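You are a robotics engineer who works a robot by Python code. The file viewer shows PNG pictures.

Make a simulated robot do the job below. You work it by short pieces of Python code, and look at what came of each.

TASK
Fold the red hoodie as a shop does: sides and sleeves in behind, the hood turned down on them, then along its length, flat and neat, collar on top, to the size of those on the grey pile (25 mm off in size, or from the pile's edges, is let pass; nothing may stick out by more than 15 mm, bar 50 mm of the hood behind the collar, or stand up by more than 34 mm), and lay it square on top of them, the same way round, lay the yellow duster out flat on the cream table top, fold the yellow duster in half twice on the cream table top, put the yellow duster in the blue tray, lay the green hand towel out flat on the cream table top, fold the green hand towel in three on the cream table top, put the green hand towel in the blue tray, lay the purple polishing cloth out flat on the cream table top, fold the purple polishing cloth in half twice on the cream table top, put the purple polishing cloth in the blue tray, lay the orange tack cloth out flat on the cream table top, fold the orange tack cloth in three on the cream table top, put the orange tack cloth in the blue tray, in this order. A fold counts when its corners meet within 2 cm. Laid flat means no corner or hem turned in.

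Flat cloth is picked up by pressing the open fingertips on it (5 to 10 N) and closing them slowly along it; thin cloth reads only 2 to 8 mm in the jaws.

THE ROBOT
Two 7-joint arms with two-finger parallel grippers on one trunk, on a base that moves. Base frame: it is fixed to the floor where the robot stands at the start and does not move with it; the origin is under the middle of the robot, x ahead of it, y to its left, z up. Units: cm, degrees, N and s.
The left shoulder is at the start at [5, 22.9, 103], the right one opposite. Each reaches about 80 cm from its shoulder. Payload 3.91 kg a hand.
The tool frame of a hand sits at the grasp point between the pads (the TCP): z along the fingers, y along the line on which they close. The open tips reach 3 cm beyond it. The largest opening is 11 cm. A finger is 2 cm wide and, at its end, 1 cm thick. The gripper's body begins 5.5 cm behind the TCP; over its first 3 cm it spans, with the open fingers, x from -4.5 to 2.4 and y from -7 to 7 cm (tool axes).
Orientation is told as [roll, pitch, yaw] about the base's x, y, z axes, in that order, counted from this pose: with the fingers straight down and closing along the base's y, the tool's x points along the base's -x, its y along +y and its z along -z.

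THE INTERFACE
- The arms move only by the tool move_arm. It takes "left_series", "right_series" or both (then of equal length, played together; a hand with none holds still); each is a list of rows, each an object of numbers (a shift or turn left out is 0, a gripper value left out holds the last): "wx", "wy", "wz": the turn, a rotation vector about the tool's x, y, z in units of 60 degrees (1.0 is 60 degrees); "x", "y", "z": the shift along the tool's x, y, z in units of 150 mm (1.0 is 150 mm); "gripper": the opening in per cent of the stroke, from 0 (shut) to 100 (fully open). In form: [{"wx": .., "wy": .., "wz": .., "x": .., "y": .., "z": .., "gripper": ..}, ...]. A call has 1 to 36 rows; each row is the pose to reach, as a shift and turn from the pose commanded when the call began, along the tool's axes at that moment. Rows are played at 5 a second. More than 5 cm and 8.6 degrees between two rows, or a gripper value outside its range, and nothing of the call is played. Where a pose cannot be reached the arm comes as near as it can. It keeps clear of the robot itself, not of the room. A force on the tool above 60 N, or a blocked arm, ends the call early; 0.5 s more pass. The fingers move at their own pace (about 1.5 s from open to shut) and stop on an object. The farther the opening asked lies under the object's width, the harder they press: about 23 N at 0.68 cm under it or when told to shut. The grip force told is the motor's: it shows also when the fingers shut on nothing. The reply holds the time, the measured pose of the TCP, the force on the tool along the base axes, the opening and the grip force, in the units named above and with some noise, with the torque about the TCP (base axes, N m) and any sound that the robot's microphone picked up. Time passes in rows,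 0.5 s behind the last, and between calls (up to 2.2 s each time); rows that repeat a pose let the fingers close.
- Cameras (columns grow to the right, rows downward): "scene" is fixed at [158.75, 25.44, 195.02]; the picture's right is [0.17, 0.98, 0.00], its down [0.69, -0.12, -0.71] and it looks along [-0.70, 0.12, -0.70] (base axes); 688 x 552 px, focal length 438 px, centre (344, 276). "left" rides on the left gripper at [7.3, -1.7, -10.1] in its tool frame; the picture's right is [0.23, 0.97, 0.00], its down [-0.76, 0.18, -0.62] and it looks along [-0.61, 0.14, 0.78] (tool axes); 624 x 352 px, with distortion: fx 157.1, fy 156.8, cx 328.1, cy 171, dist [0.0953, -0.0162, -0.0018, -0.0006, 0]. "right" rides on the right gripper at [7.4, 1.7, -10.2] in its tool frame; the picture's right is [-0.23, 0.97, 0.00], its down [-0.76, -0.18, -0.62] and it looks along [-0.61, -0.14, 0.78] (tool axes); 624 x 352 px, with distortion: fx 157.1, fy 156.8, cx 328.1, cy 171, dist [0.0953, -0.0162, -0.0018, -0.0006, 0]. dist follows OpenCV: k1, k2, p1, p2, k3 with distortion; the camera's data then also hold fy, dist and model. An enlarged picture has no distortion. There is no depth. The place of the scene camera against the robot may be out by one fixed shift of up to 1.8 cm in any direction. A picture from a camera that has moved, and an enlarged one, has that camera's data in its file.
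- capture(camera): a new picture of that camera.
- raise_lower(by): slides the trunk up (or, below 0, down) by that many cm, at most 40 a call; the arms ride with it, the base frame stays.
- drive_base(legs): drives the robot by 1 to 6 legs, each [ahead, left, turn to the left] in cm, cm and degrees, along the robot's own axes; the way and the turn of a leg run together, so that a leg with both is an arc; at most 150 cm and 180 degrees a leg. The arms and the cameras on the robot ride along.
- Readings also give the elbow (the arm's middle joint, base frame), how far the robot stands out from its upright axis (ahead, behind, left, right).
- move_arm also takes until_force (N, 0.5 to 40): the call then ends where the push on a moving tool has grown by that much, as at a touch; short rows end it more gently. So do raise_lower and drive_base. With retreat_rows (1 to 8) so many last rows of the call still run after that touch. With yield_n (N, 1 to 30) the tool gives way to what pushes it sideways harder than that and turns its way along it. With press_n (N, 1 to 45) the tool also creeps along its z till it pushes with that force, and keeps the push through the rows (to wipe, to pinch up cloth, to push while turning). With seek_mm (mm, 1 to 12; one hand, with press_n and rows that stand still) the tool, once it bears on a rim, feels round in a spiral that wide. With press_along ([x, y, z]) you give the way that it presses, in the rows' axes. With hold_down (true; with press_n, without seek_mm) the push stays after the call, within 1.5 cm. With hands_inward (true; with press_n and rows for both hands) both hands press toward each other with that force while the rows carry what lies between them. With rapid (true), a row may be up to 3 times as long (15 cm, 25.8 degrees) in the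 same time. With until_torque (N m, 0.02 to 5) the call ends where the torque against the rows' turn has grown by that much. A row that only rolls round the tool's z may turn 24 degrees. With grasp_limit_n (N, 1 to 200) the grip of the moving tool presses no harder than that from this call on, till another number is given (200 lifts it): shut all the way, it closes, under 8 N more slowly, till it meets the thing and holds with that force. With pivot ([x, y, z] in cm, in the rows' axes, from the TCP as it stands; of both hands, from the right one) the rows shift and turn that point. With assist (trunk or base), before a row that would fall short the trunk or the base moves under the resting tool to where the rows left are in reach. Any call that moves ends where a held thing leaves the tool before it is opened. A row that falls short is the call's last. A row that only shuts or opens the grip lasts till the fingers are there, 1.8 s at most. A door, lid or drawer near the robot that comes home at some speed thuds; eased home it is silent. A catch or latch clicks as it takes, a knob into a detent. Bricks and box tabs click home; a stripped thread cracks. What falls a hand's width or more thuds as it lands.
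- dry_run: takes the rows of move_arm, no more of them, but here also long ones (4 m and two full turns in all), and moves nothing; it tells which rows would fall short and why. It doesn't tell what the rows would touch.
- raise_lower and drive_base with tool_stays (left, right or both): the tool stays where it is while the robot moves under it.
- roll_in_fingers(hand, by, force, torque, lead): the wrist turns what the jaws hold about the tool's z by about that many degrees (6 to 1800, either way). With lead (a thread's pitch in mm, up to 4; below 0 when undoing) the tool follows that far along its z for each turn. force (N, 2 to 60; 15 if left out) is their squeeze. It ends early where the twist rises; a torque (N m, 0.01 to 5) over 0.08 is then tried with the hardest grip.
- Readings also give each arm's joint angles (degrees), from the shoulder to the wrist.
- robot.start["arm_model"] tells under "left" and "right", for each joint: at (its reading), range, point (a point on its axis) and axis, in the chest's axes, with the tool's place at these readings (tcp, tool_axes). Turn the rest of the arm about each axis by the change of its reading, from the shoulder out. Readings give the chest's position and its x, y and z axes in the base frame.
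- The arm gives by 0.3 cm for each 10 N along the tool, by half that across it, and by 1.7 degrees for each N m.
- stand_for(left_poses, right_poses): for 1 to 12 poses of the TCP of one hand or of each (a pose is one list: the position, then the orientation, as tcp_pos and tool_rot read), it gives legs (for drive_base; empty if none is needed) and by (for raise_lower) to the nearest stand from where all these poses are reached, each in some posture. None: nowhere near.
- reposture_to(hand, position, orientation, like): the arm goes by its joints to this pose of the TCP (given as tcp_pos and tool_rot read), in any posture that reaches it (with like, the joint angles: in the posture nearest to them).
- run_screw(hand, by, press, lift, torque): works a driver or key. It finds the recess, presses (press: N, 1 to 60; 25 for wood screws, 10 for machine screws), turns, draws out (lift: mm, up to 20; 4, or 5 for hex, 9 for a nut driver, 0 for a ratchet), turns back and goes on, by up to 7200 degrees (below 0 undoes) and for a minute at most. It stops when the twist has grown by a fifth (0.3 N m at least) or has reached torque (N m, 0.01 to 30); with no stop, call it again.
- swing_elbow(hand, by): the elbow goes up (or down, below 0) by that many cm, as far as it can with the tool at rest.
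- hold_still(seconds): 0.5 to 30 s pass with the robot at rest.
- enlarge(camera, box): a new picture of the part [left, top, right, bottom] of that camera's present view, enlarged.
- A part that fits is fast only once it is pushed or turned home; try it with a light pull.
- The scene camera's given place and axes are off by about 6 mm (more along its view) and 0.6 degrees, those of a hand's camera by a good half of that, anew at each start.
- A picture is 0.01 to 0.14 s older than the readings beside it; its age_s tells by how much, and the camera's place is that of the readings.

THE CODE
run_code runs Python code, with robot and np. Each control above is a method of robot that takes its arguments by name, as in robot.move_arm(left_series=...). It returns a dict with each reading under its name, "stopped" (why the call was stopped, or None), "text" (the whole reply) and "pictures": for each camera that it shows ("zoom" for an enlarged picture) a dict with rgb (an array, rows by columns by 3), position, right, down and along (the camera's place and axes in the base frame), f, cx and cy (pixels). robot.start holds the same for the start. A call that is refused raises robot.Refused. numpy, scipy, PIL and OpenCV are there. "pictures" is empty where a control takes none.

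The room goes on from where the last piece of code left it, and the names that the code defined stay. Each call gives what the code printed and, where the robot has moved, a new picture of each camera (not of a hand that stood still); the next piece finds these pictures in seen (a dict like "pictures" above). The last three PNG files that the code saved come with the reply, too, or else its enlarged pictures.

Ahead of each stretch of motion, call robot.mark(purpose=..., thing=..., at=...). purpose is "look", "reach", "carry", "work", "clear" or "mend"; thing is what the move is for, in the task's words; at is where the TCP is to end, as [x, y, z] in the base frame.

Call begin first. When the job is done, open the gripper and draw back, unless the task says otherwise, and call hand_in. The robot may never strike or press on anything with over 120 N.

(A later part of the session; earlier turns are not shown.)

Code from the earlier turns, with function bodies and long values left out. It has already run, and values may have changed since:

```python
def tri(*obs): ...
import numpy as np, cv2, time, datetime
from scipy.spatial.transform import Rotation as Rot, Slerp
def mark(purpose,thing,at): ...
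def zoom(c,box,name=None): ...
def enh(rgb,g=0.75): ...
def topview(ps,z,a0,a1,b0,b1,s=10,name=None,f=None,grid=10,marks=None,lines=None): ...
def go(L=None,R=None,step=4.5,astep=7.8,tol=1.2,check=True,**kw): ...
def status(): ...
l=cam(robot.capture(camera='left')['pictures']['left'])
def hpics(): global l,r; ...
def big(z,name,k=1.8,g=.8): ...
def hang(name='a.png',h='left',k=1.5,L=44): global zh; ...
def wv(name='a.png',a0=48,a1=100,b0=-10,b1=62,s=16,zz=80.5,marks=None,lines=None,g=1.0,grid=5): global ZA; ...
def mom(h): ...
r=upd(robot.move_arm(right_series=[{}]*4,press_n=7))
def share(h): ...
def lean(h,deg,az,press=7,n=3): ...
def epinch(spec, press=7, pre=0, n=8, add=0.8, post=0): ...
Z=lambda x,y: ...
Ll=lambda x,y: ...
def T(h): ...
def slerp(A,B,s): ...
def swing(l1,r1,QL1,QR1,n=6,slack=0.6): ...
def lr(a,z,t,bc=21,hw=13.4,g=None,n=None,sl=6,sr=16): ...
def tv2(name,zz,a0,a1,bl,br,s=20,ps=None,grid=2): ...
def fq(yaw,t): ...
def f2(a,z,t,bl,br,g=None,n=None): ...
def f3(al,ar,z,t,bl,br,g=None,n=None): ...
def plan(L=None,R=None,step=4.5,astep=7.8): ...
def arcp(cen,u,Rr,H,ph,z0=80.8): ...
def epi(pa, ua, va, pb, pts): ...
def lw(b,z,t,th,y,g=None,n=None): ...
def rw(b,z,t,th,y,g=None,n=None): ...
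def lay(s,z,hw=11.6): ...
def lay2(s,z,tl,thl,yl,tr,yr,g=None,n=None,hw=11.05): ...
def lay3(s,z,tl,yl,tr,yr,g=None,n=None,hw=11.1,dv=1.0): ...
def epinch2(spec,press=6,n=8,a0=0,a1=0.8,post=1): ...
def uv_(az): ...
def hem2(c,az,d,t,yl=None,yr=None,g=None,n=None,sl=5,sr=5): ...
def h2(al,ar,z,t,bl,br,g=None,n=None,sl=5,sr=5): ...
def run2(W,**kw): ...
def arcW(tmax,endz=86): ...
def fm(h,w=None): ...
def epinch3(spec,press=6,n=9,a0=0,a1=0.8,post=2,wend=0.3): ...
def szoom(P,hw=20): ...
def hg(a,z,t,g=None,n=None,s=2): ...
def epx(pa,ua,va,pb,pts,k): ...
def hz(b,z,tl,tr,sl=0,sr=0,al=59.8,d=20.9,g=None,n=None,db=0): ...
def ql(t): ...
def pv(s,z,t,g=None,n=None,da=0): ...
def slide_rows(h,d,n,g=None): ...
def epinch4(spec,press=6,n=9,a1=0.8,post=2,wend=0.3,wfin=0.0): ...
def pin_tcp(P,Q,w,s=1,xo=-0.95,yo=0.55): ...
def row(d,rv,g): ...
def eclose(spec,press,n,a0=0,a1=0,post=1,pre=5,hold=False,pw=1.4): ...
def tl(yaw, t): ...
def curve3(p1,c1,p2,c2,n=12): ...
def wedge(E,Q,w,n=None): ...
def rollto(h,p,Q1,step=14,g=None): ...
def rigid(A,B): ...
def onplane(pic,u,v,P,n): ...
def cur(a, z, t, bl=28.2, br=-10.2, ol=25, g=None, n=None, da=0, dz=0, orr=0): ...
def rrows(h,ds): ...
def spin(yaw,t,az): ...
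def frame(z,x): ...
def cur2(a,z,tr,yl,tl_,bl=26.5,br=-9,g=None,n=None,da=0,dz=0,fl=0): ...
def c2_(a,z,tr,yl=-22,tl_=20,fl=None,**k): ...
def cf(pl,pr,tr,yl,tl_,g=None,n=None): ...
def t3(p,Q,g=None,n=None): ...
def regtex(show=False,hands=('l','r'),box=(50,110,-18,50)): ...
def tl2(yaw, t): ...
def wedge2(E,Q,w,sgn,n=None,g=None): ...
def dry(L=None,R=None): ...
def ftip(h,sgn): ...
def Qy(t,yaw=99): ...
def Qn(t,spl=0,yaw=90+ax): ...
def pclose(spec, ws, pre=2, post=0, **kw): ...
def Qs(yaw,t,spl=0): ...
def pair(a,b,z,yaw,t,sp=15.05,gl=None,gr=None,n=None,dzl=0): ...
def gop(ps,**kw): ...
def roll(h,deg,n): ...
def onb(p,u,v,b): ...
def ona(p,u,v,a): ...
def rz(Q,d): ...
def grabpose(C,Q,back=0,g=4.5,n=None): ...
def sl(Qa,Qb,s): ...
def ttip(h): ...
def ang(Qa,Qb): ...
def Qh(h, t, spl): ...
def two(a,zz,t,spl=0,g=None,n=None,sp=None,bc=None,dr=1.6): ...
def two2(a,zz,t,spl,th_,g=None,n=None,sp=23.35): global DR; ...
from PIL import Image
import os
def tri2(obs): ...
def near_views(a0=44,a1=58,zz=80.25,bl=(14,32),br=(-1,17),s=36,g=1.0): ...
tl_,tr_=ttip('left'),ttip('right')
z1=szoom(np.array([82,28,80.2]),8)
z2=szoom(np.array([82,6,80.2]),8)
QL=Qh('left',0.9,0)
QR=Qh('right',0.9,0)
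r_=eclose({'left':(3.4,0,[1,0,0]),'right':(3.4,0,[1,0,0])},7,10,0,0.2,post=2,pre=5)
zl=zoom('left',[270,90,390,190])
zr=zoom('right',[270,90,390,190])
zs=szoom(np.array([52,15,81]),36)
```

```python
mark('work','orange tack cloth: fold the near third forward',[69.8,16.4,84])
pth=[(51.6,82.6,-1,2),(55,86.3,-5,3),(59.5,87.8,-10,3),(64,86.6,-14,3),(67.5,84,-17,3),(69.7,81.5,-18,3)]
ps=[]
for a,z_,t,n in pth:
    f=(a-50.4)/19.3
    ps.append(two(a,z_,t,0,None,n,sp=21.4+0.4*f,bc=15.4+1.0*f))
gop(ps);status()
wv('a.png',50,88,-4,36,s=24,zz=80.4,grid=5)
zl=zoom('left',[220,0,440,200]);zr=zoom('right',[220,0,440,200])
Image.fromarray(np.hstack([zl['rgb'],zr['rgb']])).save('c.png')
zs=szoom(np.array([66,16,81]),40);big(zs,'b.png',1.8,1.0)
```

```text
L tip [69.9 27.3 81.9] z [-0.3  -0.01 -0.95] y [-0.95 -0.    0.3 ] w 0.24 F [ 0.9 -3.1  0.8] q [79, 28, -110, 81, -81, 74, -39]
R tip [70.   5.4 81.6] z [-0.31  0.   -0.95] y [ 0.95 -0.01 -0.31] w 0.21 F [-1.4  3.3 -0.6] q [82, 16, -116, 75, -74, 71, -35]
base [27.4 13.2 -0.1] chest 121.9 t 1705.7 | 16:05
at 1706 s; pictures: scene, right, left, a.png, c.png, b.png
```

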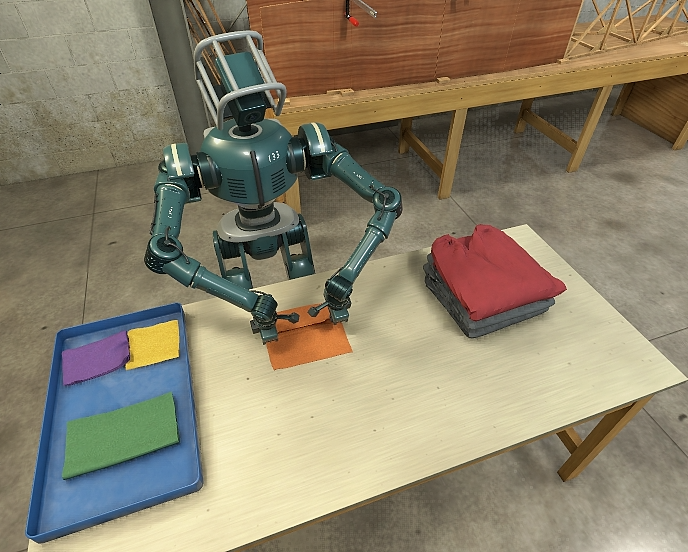

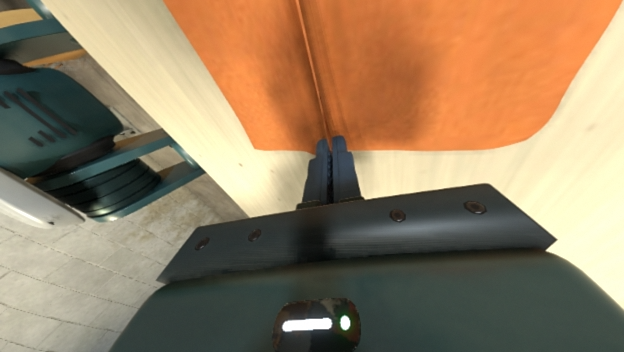

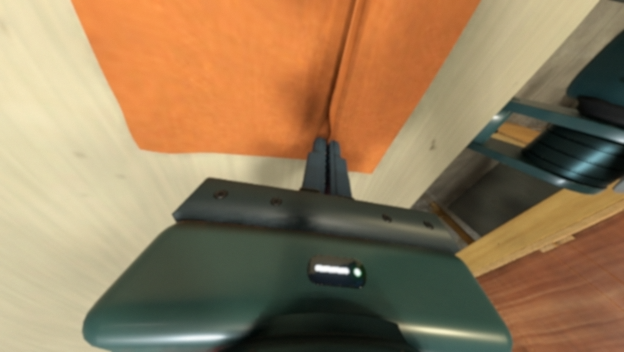

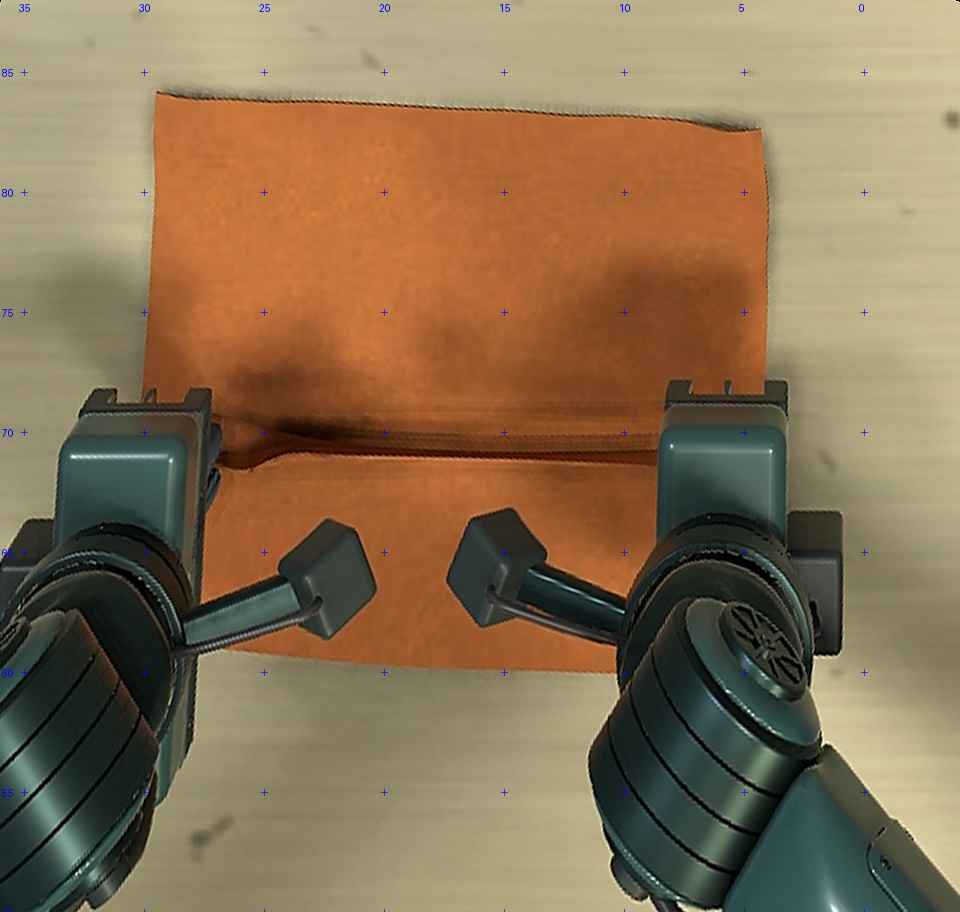

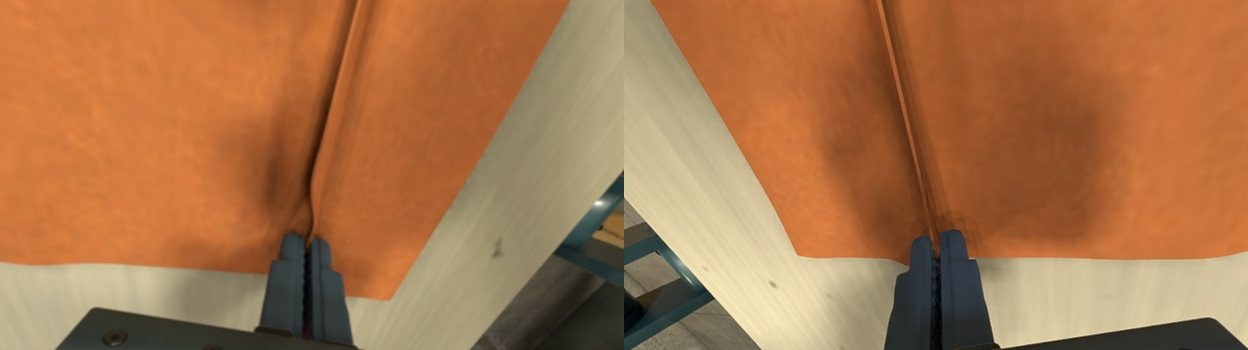

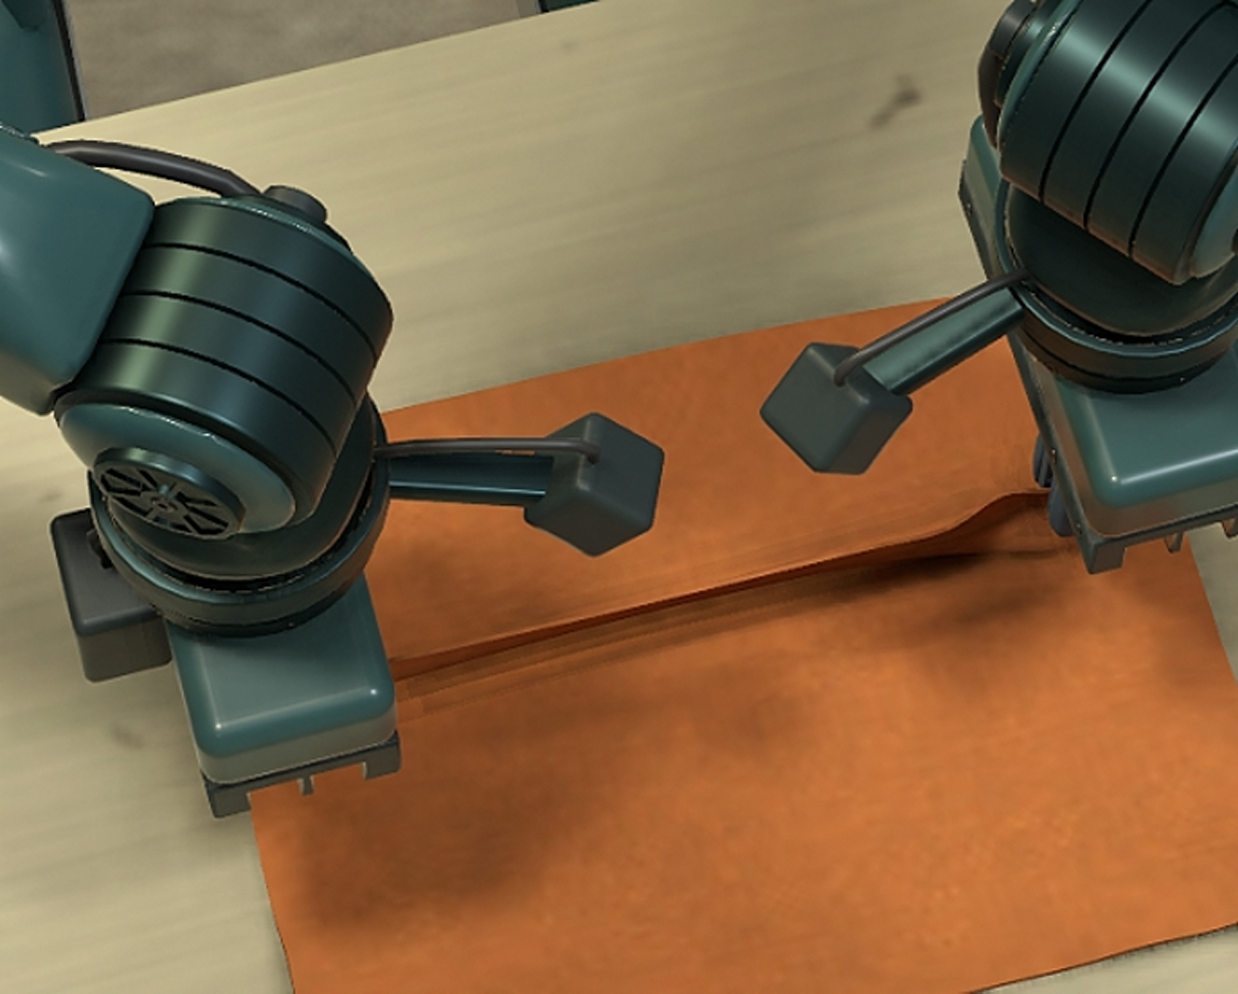

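```python
near_views(56,88,80.35,(18,34),(0,16),s=30)
zl=zoom('left',[300,60,460,200]);zr=zoom('right',[200,60,360,200])
Image.fromarray(np.hstack([enh(zl['rgb'],1.0),enh(zr['rgb'],1.0)])).save('a.png')
```

```text
at 1706 s; pictures: c.png, a.png
```

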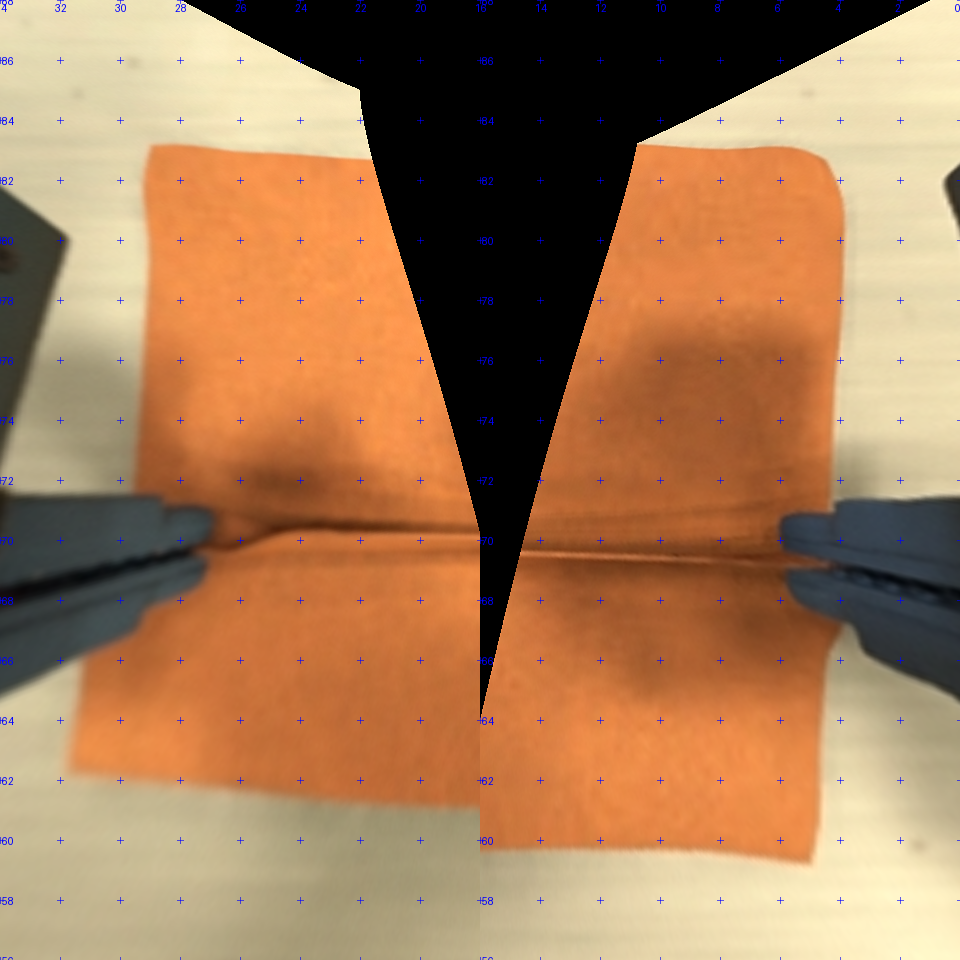

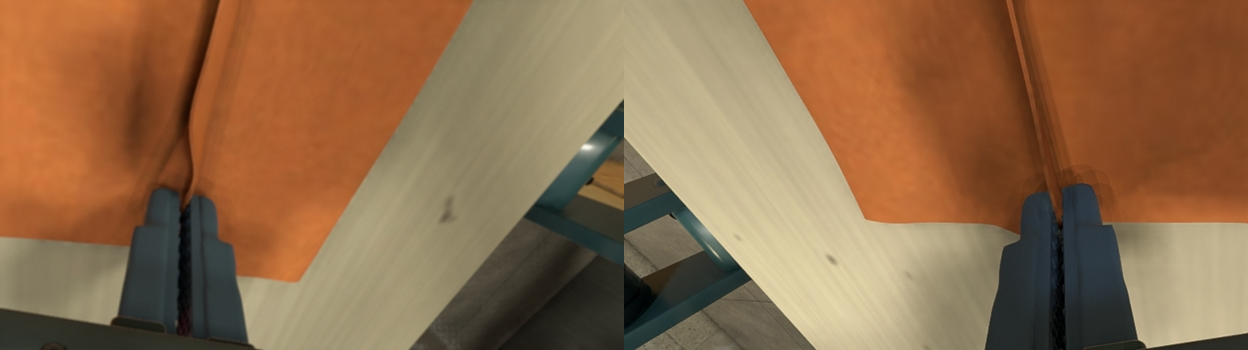

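```python
QL=Qh('left',-18,0);QR=Qh('right',-18,0)
go(L=[t3([70.9,27.75,81.35],QL,None,4)],R=[t3([69.3,5.9,81.35],QR,None,4)]);status()
wv('a.png',54,88,-2,36,s=26,zz=80.3,grid=2)
near_views(56,88,80.35,(18,34),(0,16),s=30)
```

```text
L tip [71.  27.8 81.8] z [-0.31  0.01 -0.95] y [-0.95  0.01  0.31] w 0.24 F [ 0.4 -2.4  0.5] q [79, 26, -110, 77, -80, 75, -42]
R tip [69.3  6.  81.9] z [-0.31  0.   -0.95] y [ 0.95  0.   -0.31] w 0.21 F [0.5 2.1 0.1] q [82, 16, -115, 77, -75, 70, -34]
base [27.4 13.2 -0.1] chest 121.9 t 1706.7 | 16:06
at 1707 s; pictures: scene, right, left, a.png, c.png
```

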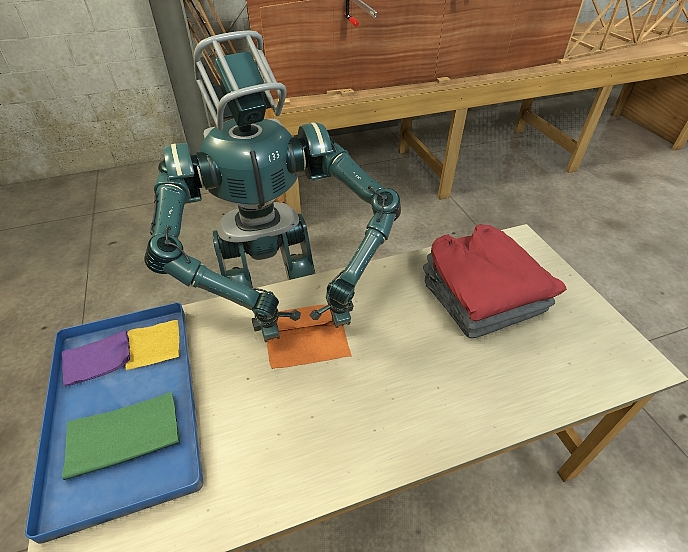

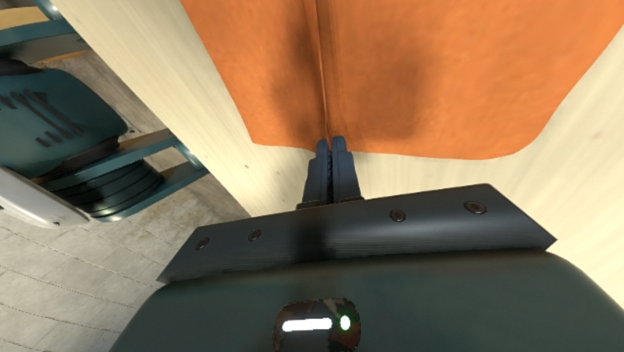

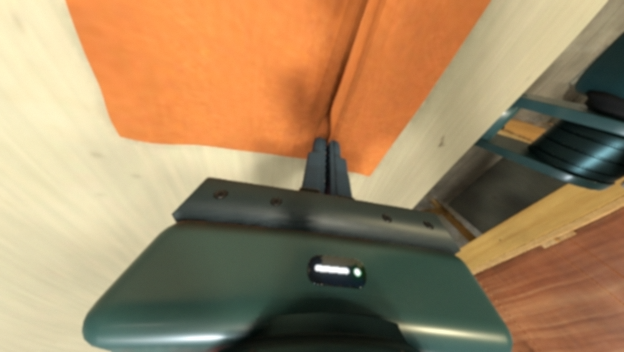

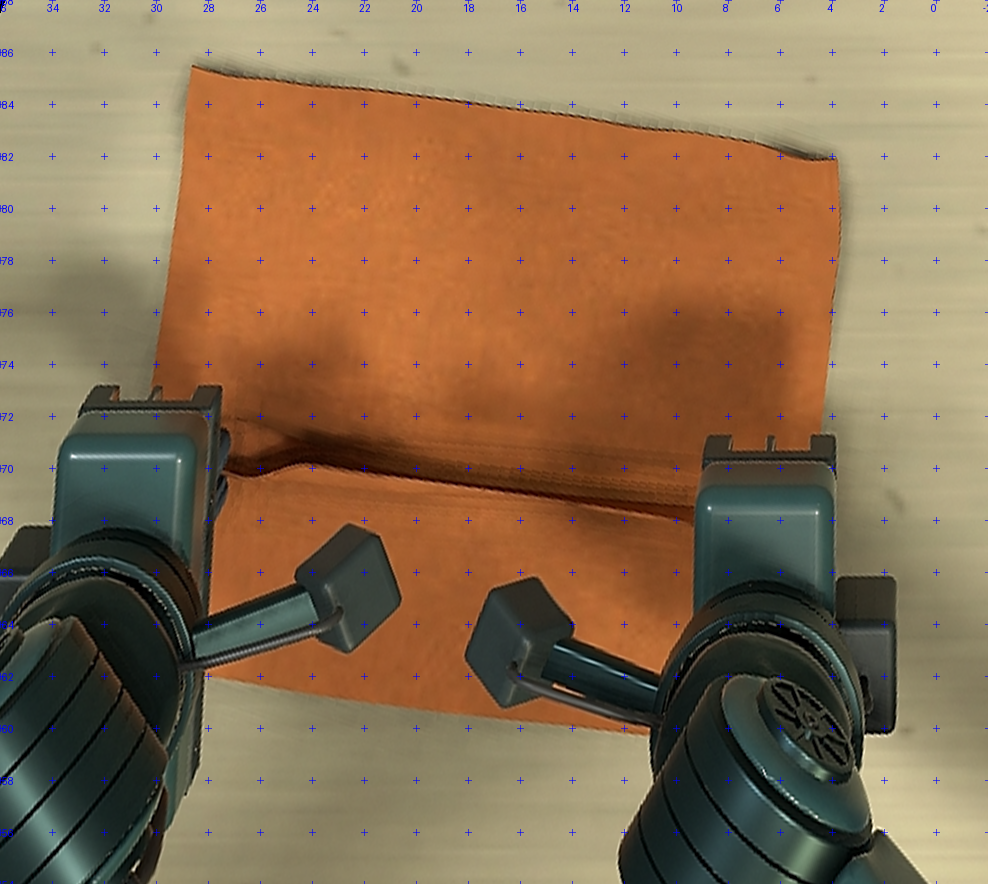

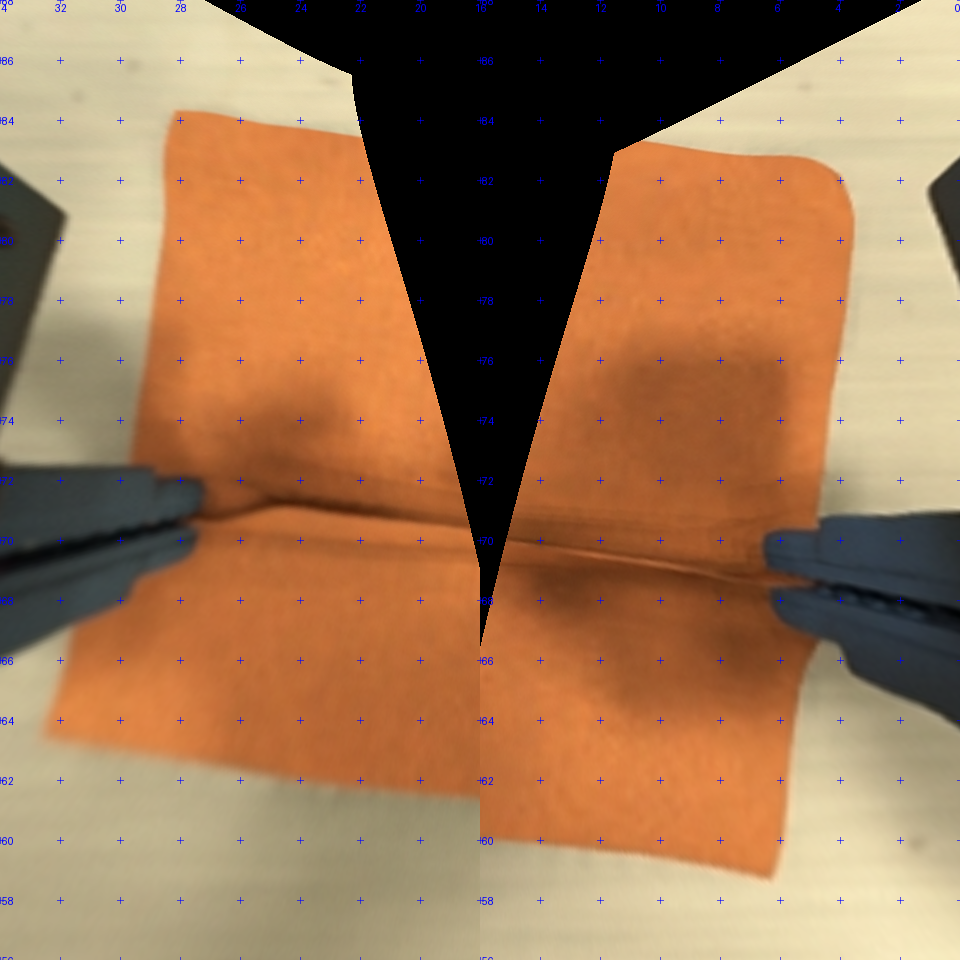

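```python
zl=zoom('left',[295,95,365,155]);zr=zoom('right',[295,95,365,155])
Image.fromarray(np.hstack([enh(zl['rgb'],1.1),enh(zr['rgb'],1.1)])).save('a.png')
zs=szoom(np.array([70,26,81]),12);z2=szoom(np.array([69,10,81]),12)
Image.fromarray(np.hstack([enh(z2['rgb'],1.2),enh(zs['rgb'],1.2)])).save('b.png')
```

```text
at 1707 s; pictures: a.png, b.png
```

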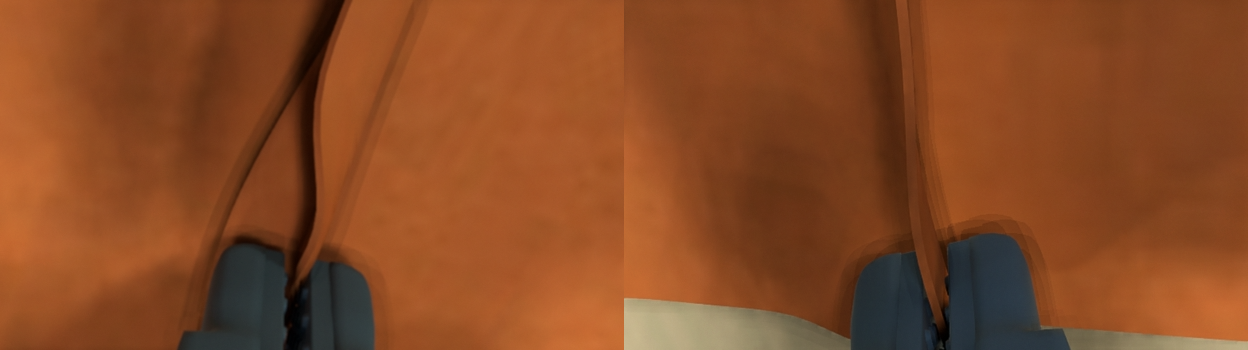

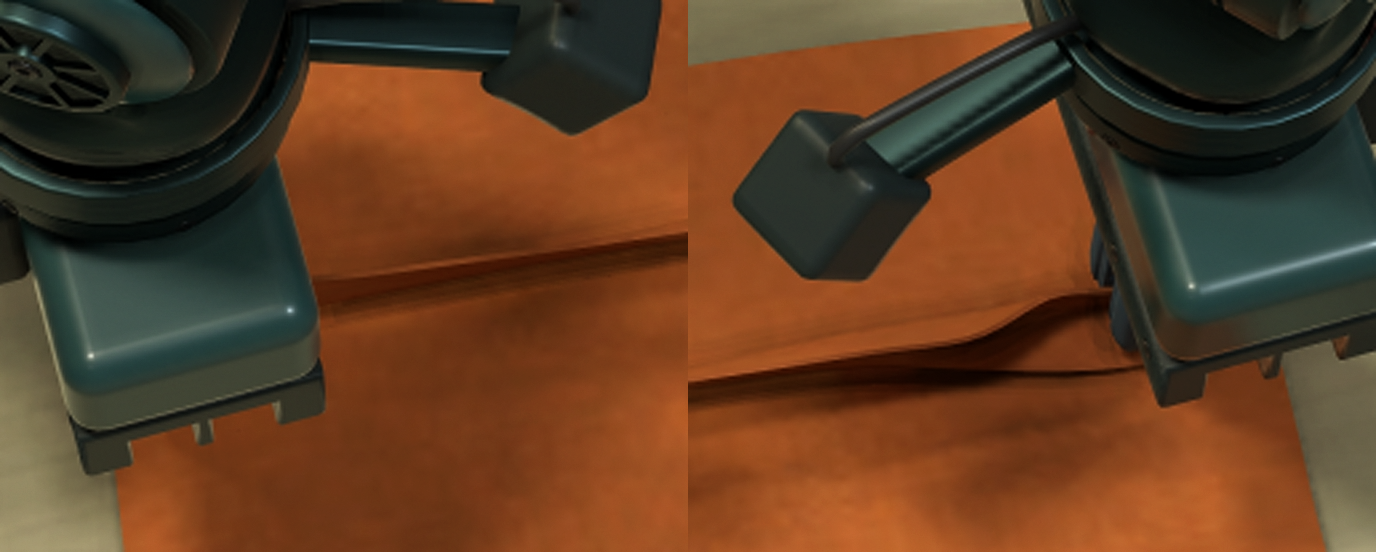

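```python
go(L=[t3([70.2,27.7,82.8],QL,None,2),t3([69.0,27.6,82.4],QL,None,3),t3([68.9,27.6,81.3],QL,None,2)],R=[t3([69.2,5.9,82.3],QR,None,2),t3([69.0,5.8,82.1],QR,None,3),t3([69.0,5.8,81.3],QR,None,2)]);status()
wv('a.png',54,88,-2,36,s=26,zz=80.3,grid=2)
zl=zoom('left',[260,60,400,180]);zr=zoom('right',[260,60,400,180])
Image.fromarray(np.hstack([enh(zl['rgb'],1.1),enh(zr['rgb'],1.1)])).save('c.png')
```

```text
L tip [69.3 27.6 81.7] z [-0.31 -0.   -0.95] y [-0.95 -0.01  0.31] w 0.24 F [-0.1 -2.5 -0.3] q [79, 28, -110, 82, -81, 74, -38]
R tip [69.2  5.8 81.9] z [-0.31 -0.01 -0.95] y [ 0.95 -0.   -0.31] w 0.21 F [ 1.   2.2 -0.4] q [82, 16, -116, 77, -75, 71, -33]
base [27.4 13.2 -0.1] chest 121.9 t 1708.6 | 16:08
at 1709 s; pictures: scene, left, a.png, c.png
```

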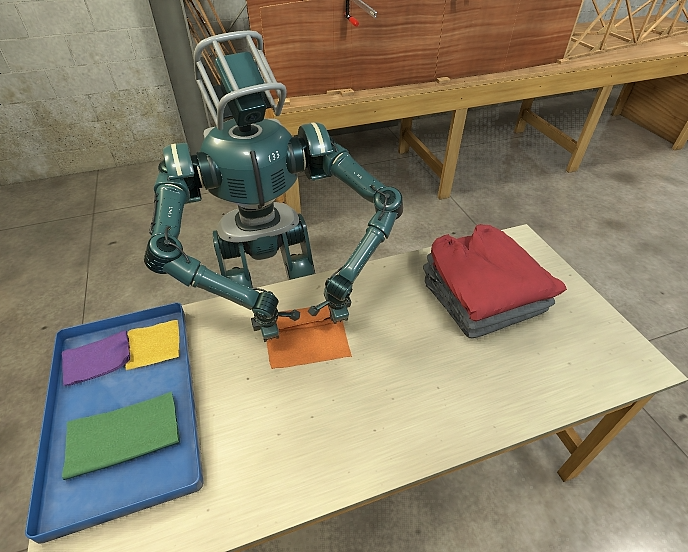

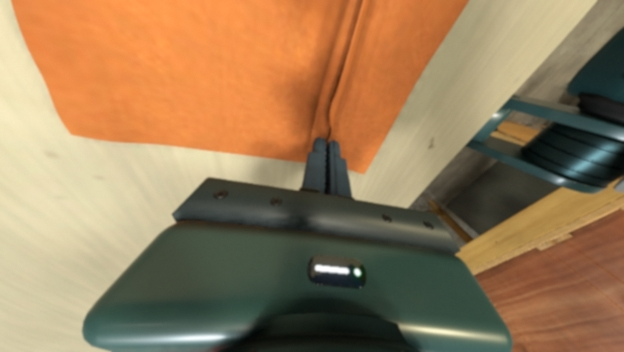

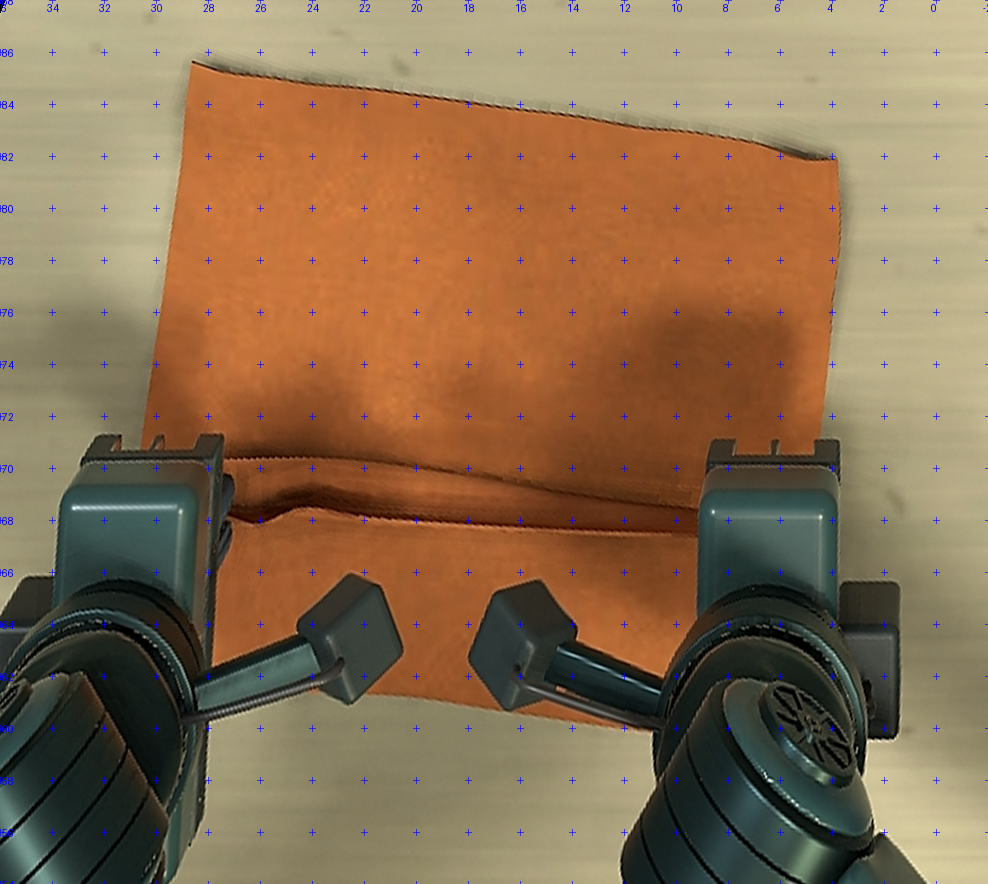

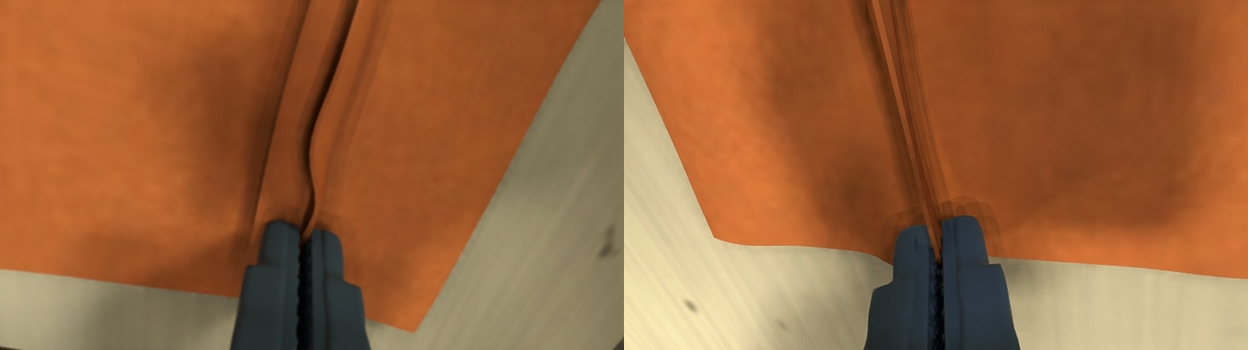

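```python
def Qy_(h,t,yaw,spl=0): return Rot.from_rotvec([0,0,np.radians(yaw)]).as_matrix()@Qh(h,t,spl)
mark('mend','orange tack cloth: re-lay the first flap',[62.5,18.3,90.5])
L_=[t3([68,28.2,84.5],Qy_('left',-22,-3),None,3),t3([64.2,29.2,88],Qy_('left',-30,-7),None,4)]
R_=[t3([66.5,6.4,84.5],Qy_('right',-22,-3),None,3),t3([61.2,7.5,88],Qy_('right',-30,-7),None,4)]
print(dry(L_,R_));go(L=L_,R=R_);status()
wv('a.png',50,88,-2,36,s=24,zz=80.3,grid=2)
zl=zoom('left',[240,40,420,200]);zr=zoom('right',[240,40,420,200])
Image.fromarray(np.hstack([enh(zl['rgb'],1.1),enh(zr['rgb'],1.1)])).save('c.png')
zs=szoom(np.array([66,18,84]),40);big(zs,'b.png',1.8,1.1)
```

```text
every row is in reach
L tip [64.4 29.2 88.5] z [-0.5   0.06 -0.87] y [-0.86  0.1   0.5 ] w 0.24 F [ 0.2 -3.8 -0.6] q [84, 32, -108, 90, -72, 88, -42]
R tip [61.4  7.2 88.3] z [-0.49  0.06 -0.87] y [ 0.86 -0.1  -0.5 ] w 0.21 F [0.1 3.7 1.3] q [85, 22, -112, 92, -65, 75, -21]
base [27.4 13.2 -0.1] chest 121.89 t 1710.5 | 16:09
at 1711 s; pictures: scene, right, left, a.png, c.png, b.png
```

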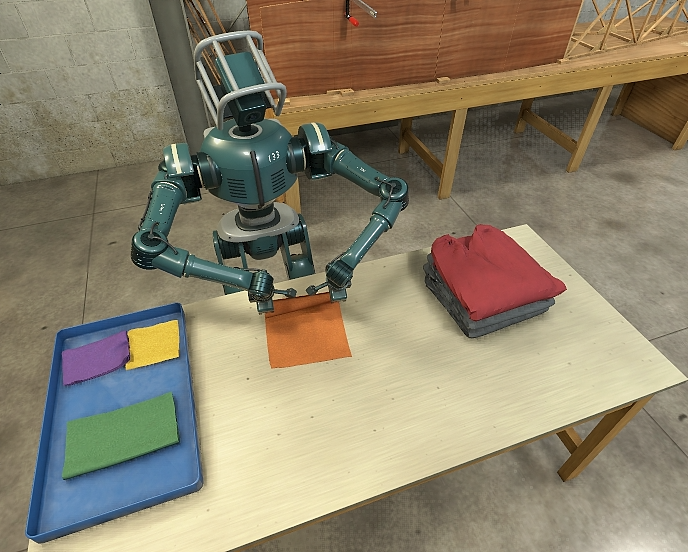

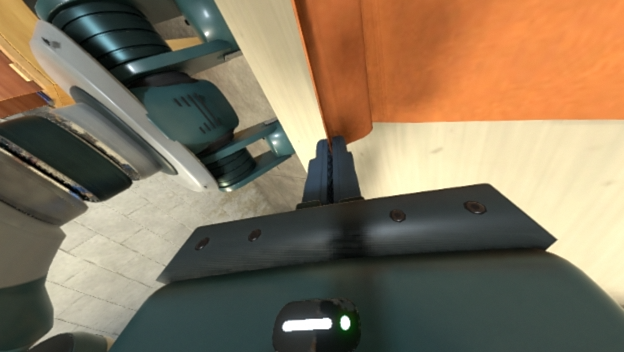

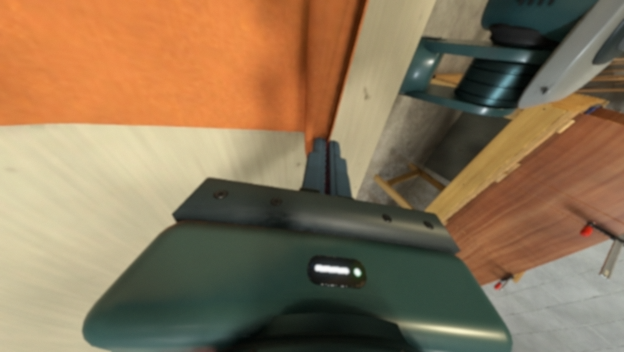

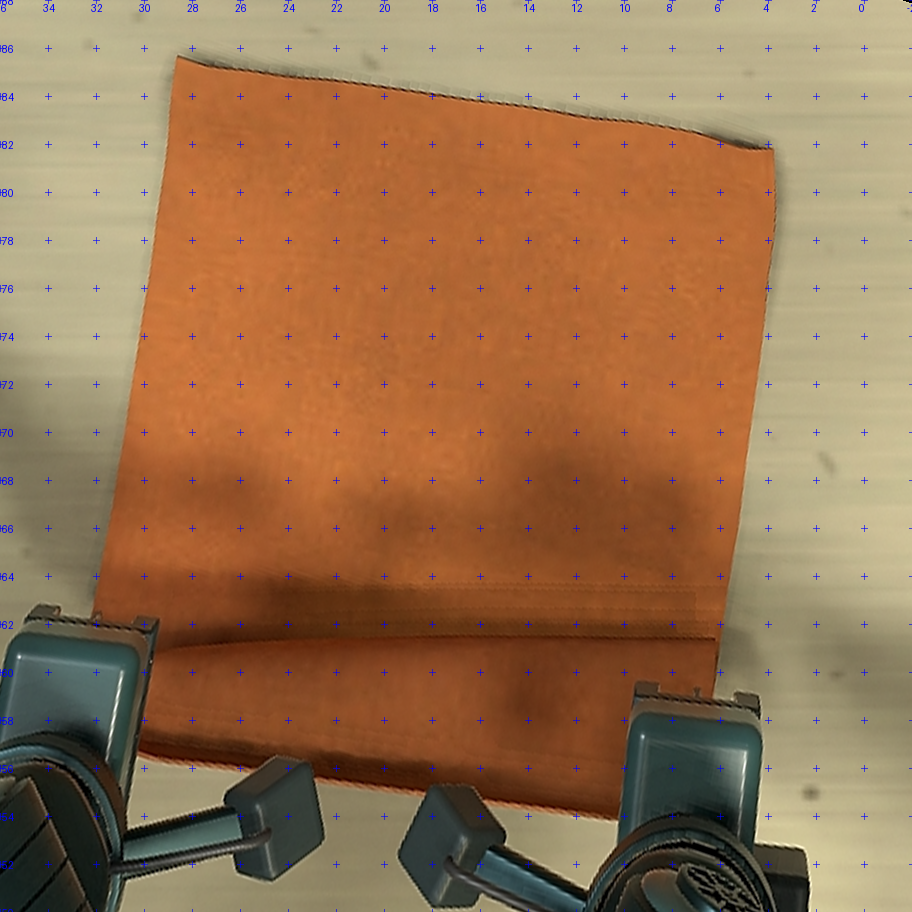

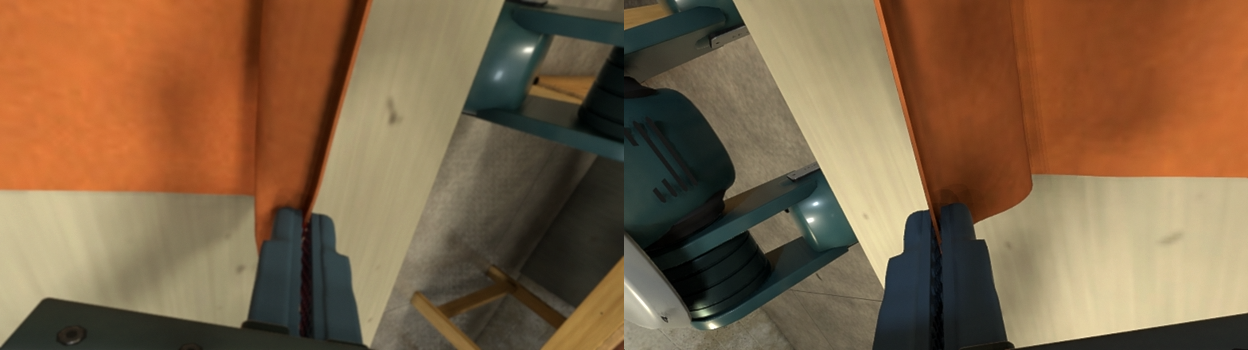

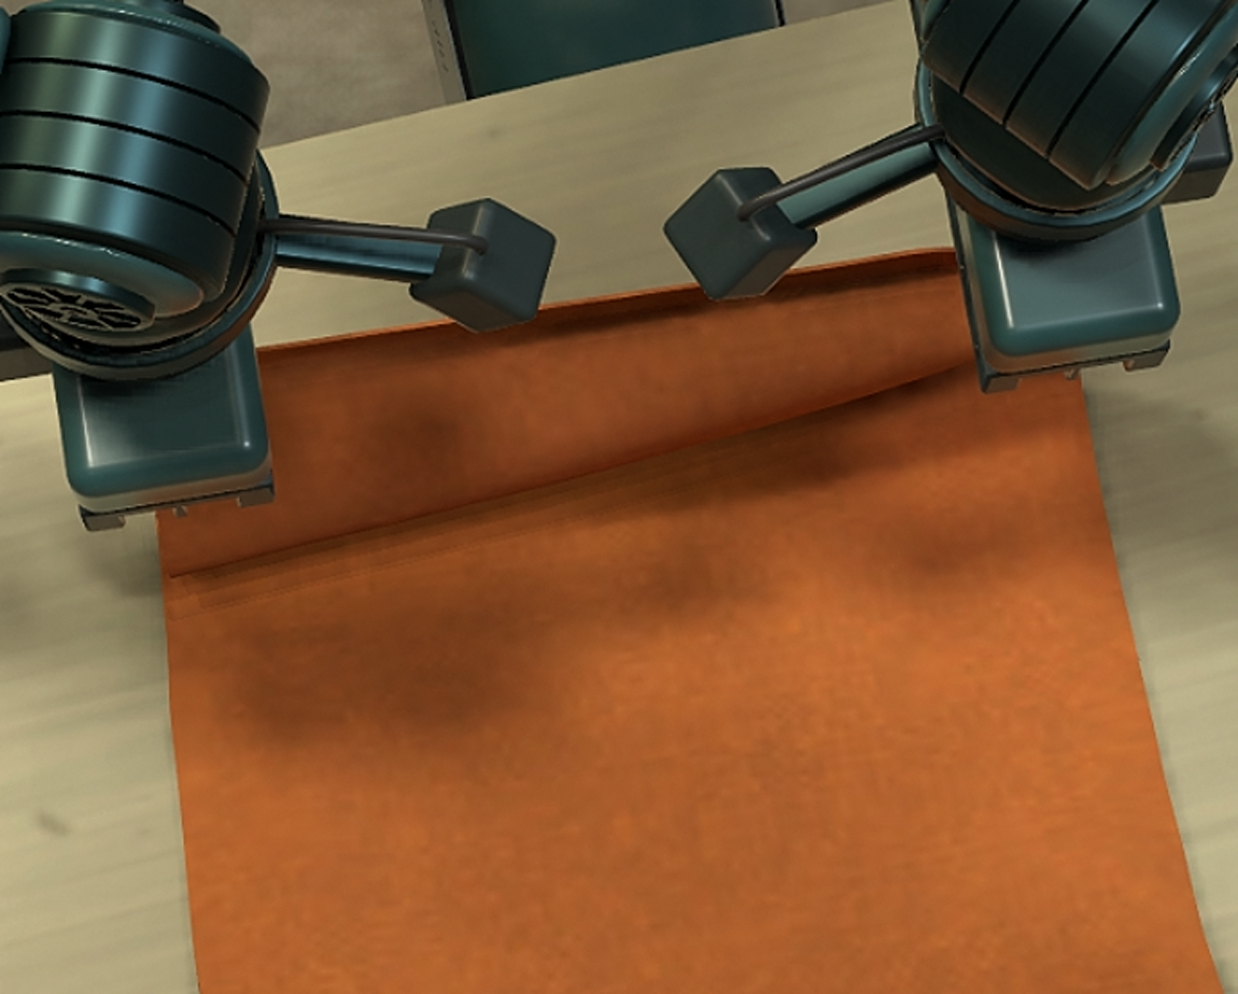

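```python
P,e=tri((zr,1031-624,185),(zs,171/1.8,577/1.8));print(P.round(2),e)
print(ttip('left'),ttip('right'))
near_views(54,74,80.25,(22,38),(0,16),s=36)
```

```text
[63.42  6.19 82.43] [0.11, 0.11]
[64.19027217 29.26018654 88.04193962] [61.12428155  7.24844953 87.8167076 ]
at 1711 s; pictures: c.png
```

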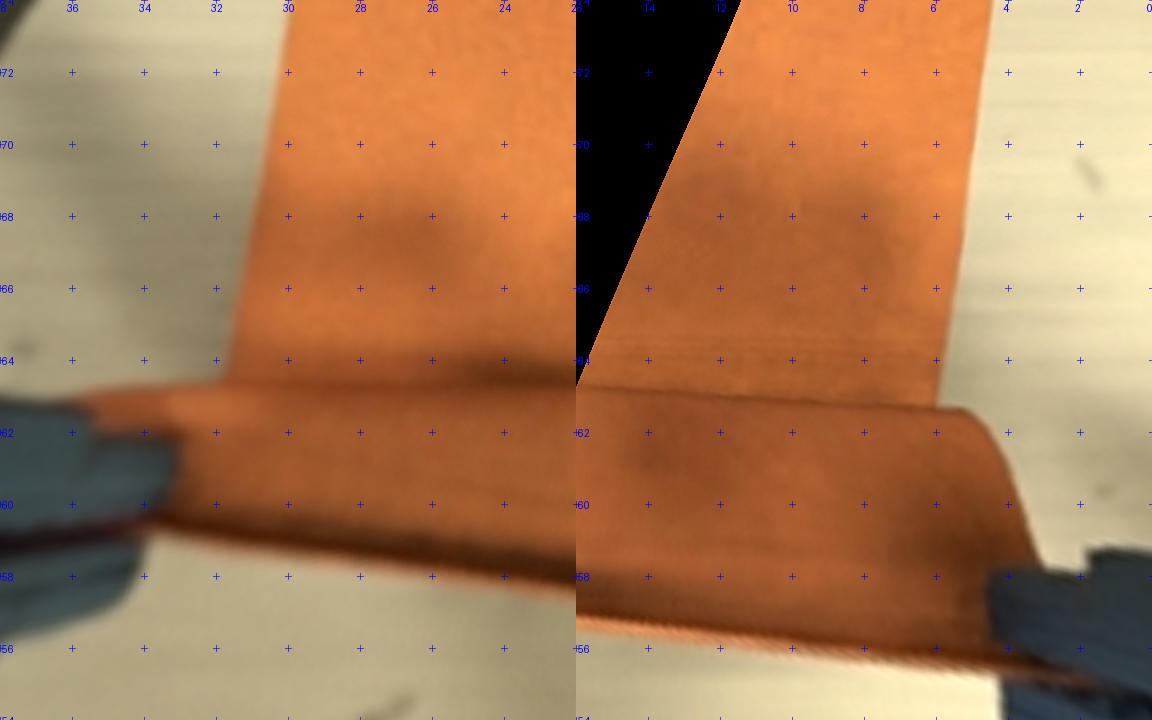

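```python
L_=[t3([62.5,29.6,91.3],Qy_('left',-20,-7),None,3),t3([58.2,30.1,89.6],Qy_('left',-8,-7),None,3)]
R_=[t3([59.2,8.0,91.5],Qy_('right',-20,-7),None,3),t3([54.8,8.5,89.6],Qy_('right',-8,-7),None,3)]
print(dry(L_,R_));go(L=L_,R=R_);status()
wv('a.png',42,88,-2,38,s=22,zz=80.3,grid=2)
zl=zoom('left',[200,40,420,200]);zr=zoom('right',[240,40,460,200])
Image.fromarray(np.hstack([enh(zl['rgb'],1.1),enh(zr['rgb'],1.1)])).save('c.png')
zs=szoom(np.array([62,19,84]),40);big(zs,'b.png',1.8,1.1)
```

```text
every row is in reach
L tip [58.3 30.1 90.1] z [-0.14  0.02 -0.99] y [-0.98  0.13  0.14] w 0.24 F [ 0.3 -0.1  0.2] q [91, 47, -113, 126, -95, 74, -19]
R tip [54.8  8.6 90.1] z [-0.14  0.02 -0.99] y [ 0.98 -0.12 -0.15] w 0.21 F [ 1.3 -0.3 -1. ] q [97, 20, -118, 122, -89, 63, 16]
base [27.4 13.2 -0.1] chest 121.54 t 1712.2 | 16:10
at 1712 s; pictures: scene, right, left, a.png, c.png, b.png
```

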